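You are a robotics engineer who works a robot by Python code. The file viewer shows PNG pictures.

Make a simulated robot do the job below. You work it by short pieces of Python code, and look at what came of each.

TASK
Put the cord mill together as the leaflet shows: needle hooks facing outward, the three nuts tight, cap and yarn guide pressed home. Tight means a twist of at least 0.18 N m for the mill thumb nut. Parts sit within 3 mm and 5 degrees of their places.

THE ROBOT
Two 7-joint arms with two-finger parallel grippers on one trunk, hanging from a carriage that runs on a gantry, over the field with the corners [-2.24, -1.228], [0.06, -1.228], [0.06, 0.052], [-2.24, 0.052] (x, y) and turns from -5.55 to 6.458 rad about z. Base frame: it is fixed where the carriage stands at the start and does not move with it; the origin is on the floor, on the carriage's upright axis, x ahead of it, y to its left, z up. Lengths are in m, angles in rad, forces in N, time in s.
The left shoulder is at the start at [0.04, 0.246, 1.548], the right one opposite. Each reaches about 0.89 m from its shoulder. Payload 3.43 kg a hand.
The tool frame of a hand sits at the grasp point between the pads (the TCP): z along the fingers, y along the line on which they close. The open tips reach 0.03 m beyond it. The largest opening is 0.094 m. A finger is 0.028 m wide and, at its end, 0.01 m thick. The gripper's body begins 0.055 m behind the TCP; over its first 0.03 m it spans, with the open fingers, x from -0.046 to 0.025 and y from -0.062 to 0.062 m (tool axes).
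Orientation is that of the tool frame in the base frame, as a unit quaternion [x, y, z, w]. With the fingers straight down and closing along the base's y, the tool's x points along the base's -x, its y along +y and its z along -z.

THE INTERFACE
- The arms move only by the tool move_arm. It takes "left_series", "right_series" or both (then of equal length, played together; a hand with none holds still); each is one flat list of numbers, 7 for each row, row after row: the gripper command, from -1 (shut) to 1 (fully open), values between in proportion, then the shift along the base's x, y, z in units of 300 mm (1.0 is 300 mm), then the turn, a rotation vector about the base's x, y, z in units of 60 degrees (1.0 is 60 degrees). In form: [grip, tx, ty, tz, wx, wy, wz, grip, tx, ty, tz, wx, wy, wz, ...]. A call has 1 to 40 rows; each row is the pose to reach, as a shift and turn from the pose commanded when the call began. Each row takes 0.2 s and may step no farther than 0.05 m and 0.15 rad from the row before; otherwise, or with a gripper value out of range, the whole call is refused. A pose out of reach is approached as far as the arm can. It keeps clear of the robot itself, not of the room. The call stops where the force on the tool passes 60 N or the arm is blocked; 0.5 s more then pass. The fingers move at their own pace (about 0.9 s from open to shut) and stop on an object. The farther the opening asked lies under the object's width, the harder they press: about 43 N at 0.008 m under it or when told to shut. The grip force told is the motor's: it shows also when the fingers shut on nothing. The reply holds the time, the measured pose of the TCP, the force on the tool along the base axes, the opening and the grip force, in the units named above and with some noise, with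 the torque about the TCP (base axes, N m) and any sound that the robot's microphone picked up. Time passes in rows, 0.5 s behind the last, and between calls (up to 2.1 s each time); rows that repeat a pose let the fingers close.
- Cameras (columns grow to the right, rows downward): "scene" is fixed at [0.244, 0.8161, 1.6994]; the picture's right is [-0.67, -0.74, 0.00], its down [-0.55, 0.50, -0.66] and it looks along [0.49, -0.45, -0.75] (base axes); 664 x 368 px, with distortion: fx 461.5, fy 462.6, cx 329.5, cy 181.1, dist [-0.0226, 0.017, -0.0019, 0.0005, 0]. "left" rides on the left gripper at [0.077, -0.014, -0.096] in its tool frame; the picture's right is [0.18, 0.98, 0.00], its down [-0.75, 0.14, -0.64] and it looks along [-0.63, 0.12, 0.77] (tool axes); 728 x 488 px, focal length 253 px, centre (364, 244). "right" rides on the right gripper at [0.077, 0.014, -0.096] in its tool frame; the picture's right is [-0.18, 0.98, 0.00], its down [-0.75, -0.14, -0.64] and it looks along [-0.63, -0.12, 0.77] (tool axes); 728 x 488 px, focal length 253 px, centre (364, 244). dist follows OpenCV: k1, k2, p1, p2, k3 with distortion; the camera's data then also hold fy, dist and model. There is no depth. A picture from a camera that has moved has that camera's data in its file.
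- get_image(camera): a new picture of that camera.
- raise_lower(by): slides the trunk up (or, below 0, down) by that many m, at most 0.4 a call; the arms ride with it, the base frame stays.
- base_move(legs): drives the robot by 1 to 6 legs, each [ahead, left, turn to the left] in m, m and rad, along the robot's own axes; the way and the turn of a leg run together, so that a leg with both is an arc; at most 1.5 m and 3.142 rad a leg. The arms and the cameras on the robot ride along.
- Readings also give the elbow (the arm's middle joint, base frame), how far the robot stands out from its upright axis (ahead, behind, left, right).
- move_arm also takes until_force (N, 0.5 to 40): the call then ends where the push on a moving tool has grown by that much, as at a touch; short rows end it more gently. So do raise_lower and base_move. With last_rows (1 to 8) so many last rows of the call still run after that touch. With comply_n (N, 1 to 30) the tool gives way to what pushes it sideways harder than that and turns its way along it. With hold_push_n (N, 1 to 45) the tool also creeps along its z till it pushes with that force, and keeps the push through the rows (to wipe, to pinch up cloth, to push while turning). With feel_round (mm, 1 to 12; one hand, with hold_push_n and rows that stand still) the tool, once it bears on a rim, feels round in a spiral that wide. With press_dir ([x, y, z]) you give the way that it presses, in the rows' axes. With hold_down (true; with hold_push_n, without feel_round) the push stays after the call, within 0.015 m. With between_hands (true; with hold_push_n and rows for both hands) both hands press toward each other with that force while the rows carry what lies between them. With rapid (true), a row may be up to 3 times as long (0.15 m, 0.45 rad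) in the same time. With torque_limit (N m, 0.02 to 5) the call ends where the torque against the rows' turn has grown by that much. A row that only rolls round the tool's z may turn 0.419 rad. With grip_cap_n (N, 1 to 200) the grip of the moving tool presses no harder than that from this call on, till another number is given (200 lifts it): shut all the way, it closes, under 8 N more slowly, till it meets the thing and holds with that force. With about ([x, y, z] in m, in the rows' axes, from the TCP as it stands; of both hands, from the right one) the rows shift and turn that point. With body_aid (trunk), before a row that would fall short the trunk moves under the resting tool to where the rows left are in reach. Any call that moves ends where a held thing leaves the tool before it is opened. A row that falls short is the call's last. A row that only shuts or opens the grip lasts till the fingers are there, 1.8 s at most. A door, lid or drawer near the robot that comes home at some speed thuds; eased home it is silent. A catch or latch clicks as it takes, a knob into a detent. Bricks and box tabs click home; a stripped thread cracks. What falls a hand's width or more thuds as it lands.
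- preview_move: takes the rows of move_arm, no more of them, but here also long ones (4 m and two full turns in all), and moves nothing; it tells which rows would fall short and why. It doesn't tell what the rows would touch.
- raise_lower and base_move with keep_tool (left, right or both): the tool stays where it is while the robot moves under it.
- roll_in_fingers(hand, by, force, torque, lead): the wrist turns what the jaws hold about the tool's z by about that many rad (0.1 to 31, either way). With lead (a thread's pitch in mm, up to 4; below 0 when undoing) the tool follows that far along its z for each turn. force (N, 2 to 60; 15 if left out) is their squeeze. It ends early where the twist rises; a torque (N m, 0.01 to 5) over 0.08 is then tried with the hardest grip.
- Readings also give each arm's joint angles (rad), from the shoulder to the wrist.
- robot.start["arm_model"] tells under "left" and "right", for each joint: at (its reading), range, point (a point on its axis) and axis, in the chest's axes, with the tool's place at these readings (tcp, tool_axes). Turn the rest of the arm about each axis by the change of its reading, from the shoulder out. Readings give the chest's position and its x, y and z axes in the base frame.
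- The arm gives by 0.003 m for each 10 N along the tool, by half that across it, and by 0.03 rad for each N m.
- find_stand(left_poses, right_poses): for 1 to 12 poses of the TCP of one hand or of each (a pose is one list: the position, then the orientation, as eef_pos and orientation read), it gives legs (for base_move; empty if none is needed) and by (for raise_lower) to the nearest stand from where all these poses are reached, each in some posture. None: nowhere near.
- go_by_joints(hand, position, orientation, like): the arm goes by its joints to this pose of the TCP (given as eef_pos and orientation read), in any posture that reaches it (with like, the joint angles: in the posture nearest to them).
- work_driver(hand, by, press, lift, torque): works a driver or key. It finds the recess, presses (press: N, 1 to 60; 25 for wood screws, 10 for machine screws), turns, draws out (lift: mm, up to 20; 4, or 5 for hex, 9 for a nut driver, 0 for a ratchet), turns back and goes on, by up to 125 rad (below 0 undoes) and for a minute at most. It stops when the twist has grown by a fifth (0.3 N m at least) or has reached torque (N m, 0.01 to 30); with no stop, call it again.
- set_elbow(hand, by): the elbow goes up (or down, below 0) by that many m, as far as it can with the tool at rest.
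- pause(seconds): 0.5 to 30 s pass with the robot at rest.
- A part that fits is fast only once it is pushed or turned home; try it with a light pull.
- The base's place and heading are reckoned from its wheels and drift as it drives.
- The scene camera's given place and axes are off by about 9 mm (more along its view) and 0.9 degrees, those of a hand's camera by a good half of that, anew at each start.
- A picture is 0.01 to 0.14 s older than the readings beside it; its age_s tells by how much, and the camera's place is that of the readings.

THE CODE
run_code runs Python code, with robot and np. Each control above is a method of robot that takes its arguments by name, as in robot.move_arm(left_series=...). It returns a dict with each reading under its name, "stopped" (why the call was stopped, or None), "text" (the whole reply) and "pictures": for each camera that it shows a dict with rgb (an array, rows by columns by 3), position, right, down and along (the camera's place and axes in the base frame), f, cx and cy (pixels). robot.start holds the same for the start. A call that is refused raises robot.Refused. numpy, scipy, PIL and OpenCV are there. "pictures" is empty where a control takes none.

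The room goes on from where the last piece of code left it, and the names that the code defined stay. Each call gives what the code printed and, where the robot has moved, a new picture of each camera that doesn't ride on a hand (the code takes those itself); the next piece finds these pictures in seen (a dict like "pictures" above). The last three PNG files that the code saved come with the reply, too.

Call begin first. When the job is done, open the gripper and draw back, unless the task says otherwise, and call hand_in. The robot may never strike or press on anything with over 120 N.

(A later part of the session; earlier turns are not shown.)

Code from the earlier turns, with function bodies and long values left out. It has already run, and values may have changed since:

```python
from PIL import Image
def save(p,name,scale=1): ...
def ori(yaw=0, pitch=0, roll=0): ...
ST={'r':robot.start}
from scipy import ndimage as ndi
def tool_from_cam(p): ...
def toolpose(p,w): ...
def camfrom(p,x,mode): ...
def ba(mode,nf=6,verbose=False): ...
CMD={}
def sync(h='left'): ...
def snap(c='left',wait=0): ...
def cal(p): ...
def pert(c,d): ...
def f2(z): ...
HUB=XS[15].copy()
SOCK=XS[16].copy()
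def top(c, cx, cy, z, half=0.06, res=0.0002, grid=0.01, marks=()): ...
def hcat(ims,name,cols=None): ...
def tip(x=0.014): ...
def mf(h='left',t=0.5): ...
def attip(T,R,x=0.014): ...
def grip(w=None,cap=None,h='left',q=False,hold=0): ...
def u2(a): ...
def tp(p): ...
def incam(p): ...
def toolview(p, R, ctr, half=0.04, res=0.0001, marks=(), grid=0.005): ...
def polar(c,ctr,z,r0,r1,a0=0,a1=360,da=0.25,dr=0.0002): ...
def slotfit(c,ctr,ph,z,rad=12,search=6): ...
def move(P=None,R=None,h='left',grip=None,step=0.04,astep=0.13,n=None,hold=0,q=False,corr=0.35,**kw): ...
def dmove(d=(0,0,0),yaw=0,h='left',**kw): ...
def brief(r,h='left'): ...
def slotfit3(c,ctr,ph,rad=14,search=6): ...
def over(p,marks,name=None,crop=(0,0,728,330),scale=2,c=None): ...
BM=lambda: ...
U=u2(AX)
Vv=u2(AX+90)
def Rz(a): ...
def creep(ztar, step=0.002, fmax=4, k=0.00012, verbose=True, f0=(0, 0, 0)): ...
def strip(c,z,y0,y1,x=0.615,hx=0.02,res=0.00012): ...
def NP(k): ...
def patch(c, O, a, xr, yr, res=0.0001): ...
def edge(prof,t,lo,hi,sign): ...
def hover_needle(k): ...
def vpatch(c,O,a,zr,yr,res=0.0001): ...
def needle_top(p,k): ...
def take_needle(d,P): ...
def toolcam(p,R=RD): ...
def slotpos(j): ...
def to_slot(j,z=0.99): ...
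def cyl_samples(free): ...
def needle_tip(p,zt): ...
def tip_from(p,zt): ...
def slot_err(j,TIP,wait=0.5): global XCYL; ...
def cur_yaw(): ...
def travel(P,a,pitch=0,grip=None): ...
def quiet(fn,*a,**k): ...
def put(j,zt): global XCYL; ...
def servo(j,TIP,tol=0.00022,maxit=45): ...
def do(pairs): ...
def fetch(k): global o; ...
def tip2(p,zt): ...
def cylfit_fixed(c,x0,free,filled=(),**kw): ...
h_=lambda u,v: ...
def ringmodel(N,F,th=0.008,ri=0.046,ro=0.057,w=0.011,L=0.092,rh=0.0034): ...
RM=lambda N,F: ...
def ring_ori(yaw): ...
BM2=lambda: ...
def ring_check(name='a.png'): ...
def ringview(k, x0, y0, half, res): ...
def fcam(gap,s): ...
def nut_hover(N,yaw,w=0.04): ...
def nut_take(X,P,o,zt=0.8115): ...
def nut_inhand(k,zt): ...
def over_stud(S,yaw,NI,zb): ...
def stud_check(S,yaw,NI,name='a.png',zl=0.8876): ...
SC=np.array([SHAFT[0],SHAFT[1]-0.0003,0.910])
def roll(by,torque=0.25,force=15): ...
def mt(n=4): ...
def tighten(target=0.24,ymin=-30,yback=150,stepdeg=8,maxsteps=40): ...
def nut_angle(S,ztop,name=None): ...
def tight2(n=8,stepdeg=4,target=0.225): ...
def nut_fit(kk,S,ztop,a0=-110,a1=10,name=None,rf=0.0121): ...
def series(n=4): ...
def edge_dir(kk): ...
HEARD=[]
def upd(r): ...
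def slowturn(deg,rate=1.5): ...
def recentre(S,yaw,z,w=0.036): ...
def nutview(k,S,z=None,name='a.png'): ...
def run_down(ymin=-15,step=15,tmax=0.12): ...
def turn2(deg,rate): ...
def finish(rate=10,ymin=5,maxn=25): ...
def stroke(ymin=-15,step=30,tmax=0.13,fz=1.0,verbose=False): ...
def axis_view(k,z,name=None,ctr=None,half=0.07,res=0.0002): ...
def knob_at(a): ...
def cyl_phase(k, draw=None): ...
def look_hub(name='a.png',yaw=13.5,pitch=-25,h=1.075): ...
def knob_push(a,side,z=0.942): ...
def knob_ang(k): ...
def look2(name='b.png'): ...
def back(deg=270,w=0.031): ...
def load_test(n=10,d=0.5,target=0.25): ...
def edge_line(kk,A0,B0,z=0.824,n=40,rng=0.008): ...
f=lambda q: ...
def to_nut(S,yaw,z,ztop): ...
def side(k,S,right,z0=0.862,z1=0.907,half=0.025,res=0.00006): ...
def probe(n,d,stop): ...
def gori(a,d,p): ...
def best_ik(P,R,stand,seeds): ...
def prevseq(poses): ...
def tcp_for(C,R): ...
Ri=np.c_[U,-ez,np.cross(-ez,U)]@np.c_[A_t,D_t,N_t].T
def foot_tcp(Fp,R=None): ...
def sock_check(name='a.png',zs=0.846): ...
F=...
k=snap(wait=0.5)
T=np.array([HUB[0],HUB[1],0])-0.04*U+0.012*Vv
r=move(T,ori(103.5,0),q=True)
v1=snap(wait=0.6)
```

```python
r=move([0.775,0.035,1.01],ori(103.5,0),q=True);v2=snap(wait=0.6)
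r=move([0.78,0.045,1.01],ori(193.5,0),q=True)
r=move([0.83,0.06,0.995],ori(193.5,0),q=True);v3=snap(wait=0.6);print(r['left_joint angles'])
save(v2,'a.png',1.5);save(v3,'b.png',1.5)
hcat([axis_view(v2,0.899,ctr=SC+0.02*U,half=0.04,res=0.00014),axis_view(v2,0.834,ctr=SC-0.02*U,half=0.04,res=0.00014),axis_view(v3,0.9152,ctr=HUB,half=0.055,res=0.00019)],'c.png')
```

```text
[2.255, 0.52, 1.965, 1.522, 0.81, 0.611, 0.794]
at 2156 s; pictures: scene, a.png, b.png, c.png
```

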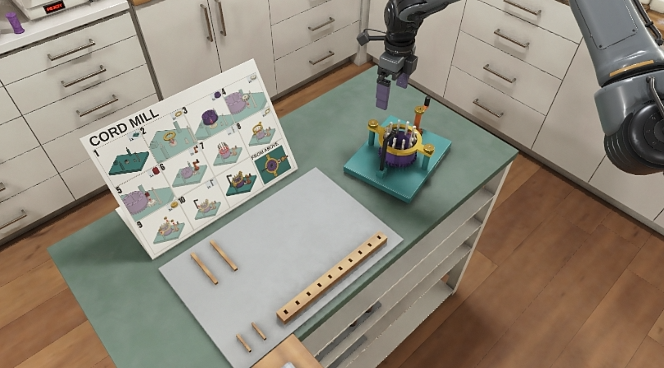

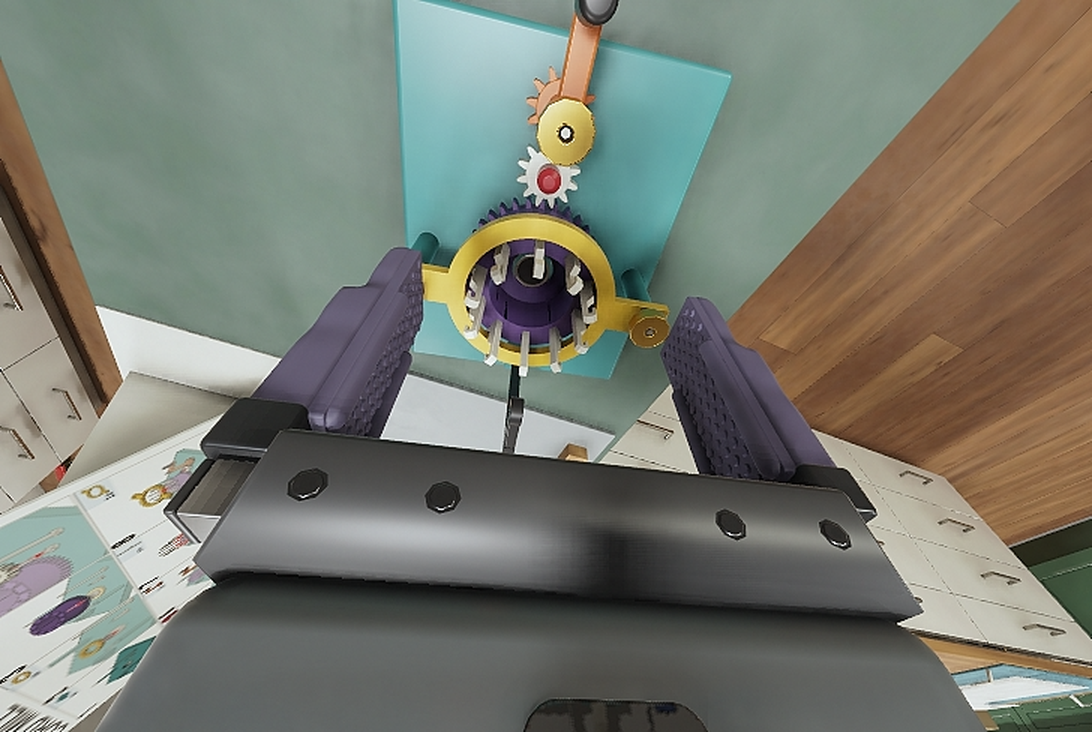

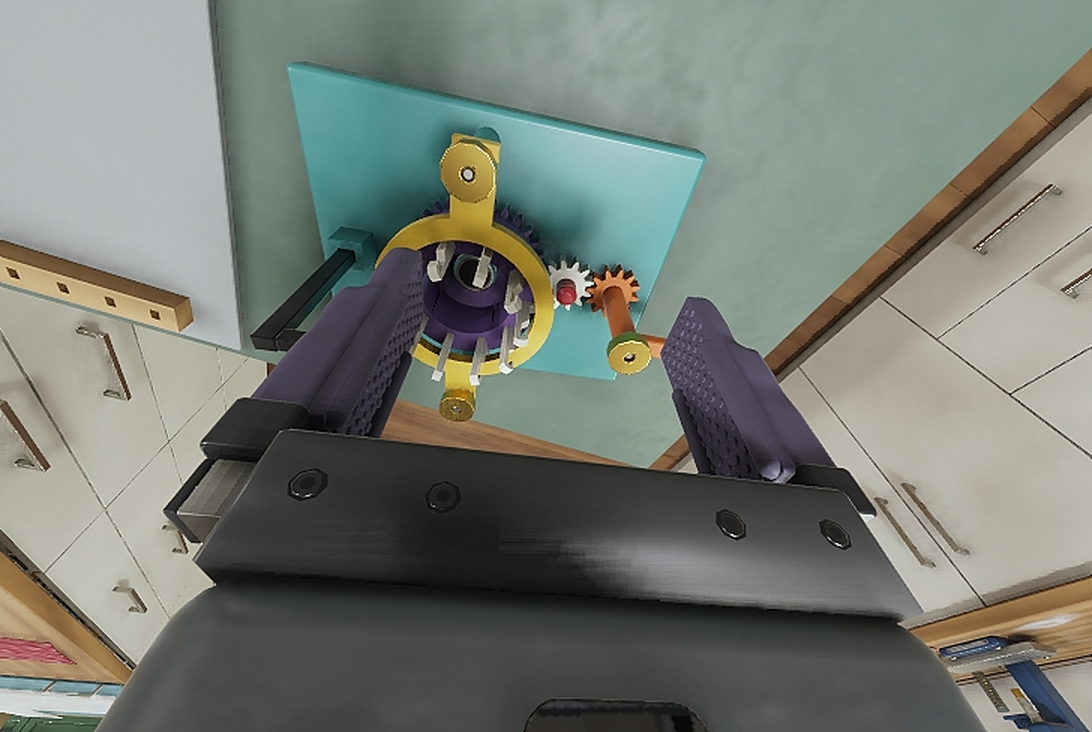

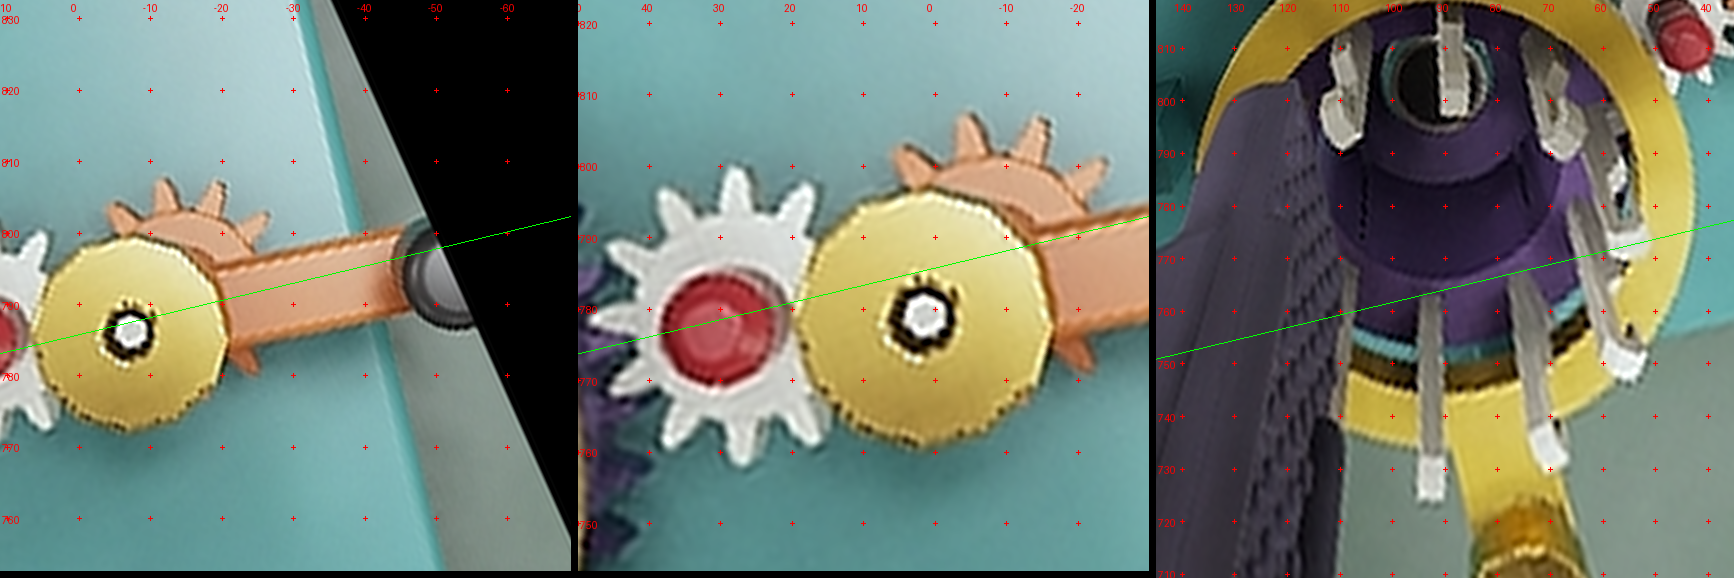

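```python
r=move([0.79,0.06,1.05],ori(150,0),q=True)
r=move([0.66,0.06,1.06],ori(60,0),q=True)
r=move([0.62,0.05,1.06],ori(13.5,0));
w1=snap(wait=0.6);upd(robot.pause(seconds=20));w2=snap()
save(w2,'a.png',1.5)
d=np.abs(ndi.gaussian_filter(w1['rgb'].astype(float),(1,1,0))-ndi.gaussian_filter(w2['rgb'].astype(float),(1,1,0))).max(-1);print(d.max(),(d>25).sum())
s=snap('scene');Image.fromarray(s['rgb'][70:230,320:480]).resize((800,800),Image.LANCZOS).save('b.png')
print(HEARD,ST['r']['left_finger_gap'],ST['r']['right_finger_gap'])
```

```text
left P [0.6212 0.0501 1.0605] ypr [13.4  0.1  0.1] F [-0.3, -0.5, 0.8] T [0.02, 0.0, 0.04] gap 0.0941 gf 0.1 
48.85387079977926 2958
[(2118.0, 'heard: snap')] 0.0941 0.0939
at 2183 s; pictures: scene, a.png, b.png
```

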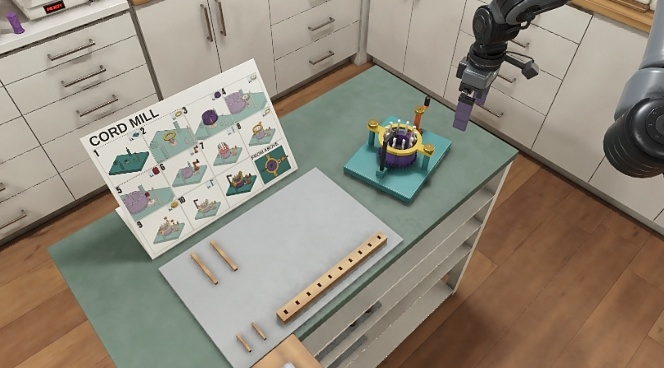

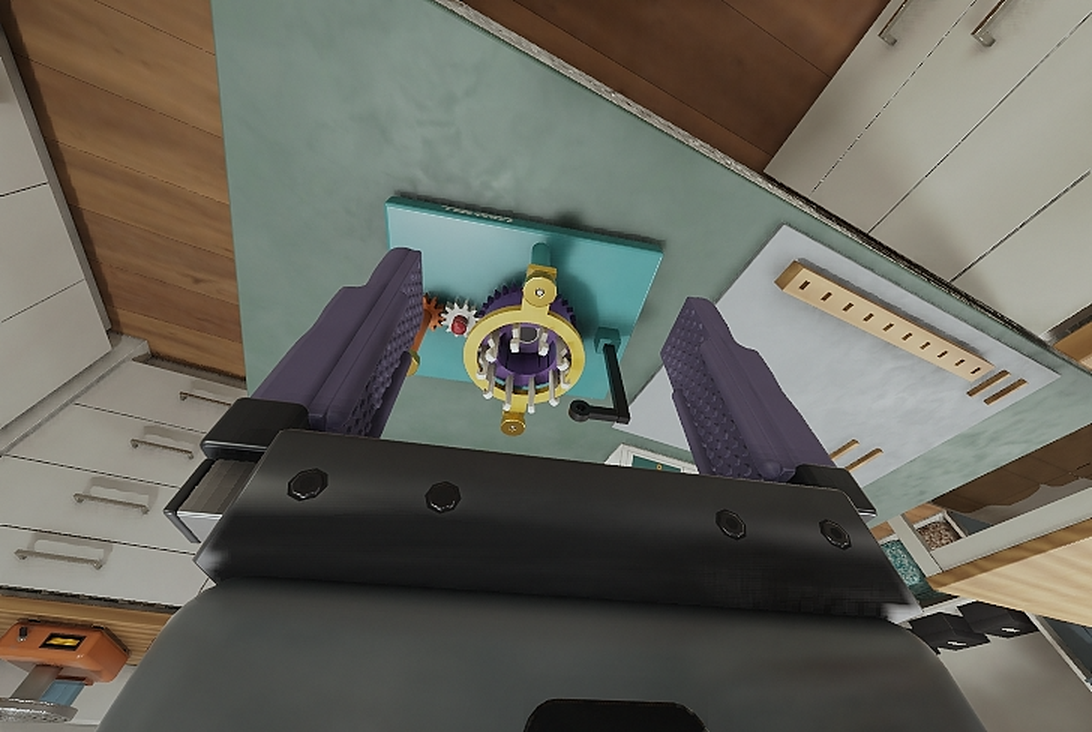

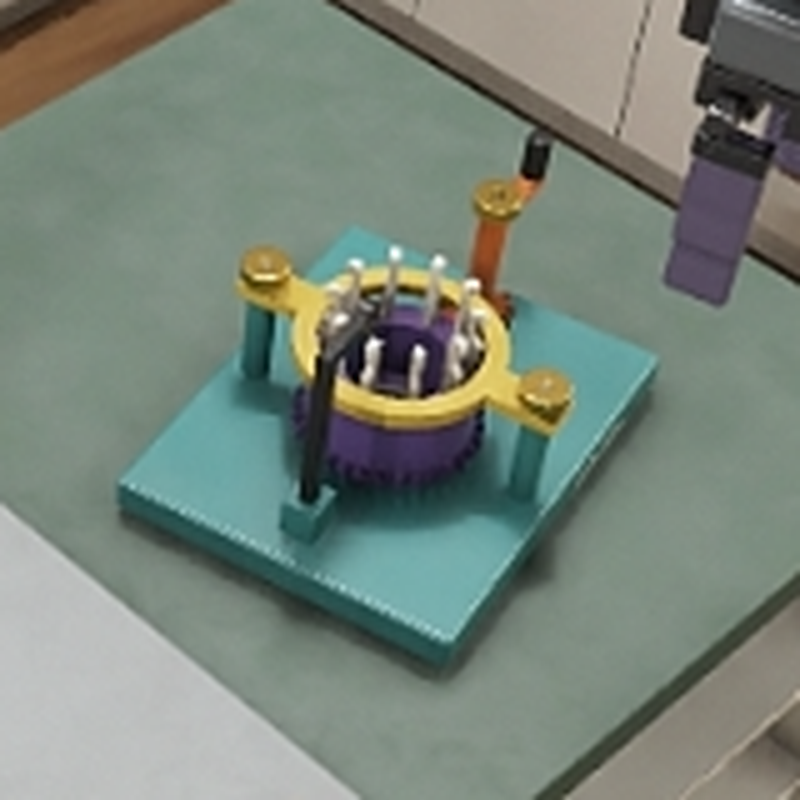

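```python
A=ndi.gaussian_filter(w1['rgb'].astype(float),(1,1,0));B=ndi.gaussian_filter(w2['rgb'].astype(float),(1,1,0));print(A.mean((0,1)),B.mean((0,1)))
Bm=np.stack([np.polyval(np.polyfit(B[...,i].ravel(),A[...,i].ravel(),3),B[...,i]) for i in range(3)],-1);d=np.abs(A-Bm).max(-1);print(d.max(),(d>25).sum(),d[120:300,250:450].max())
cr=lambda a:Image.fromarray(a[120:300,250:450]).resize((600,540),Image.LANCZOS)
hcat([cr(w1['rgb']),cr(w2['rgb']),cr(np.repeat(np.clip(d*6,0,255).astype(np.uint8)[...,None],3,-1))],'a.png')
```

```text
[117.2373 115.4697 105.2884] [103.4916 101.913   92.8014]
39.02049593856236 22 22.045599234741672
at 2183 s; pictures: a.png
```

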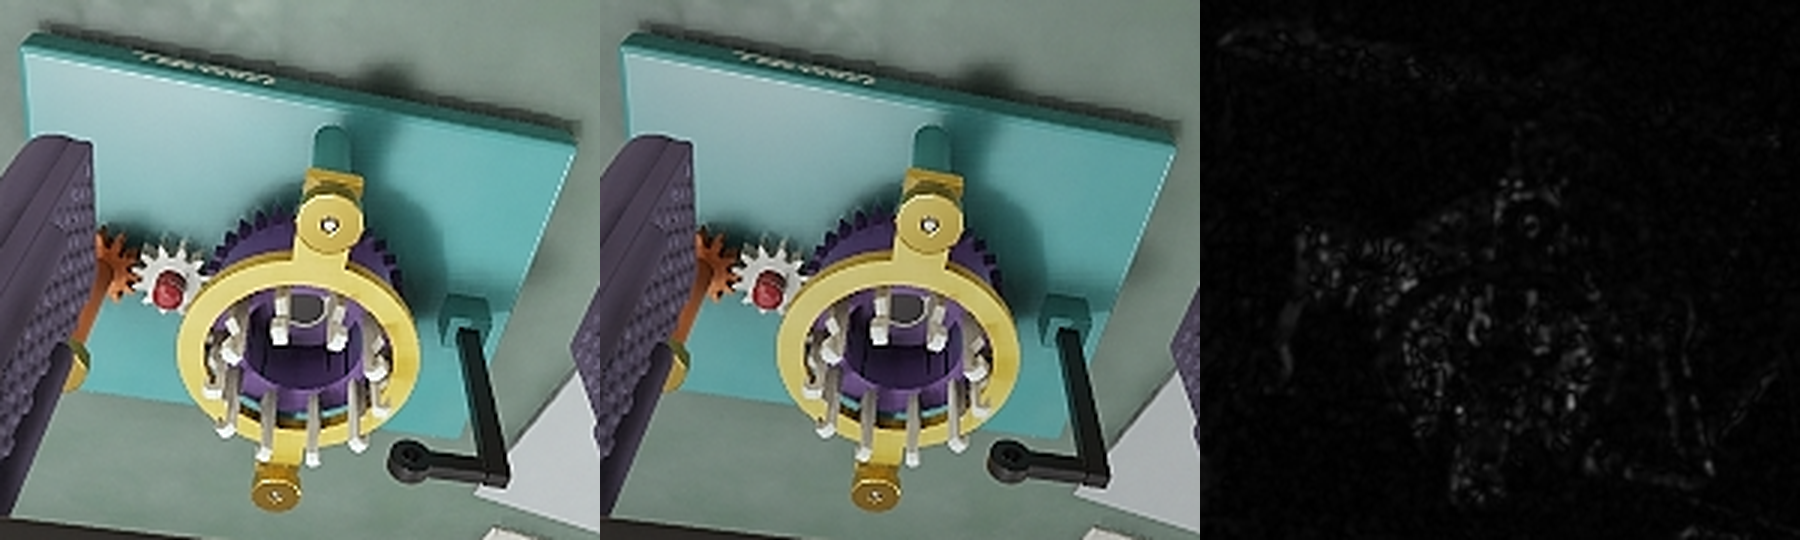

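Request:
hand_in()

```text
Handed in.
```

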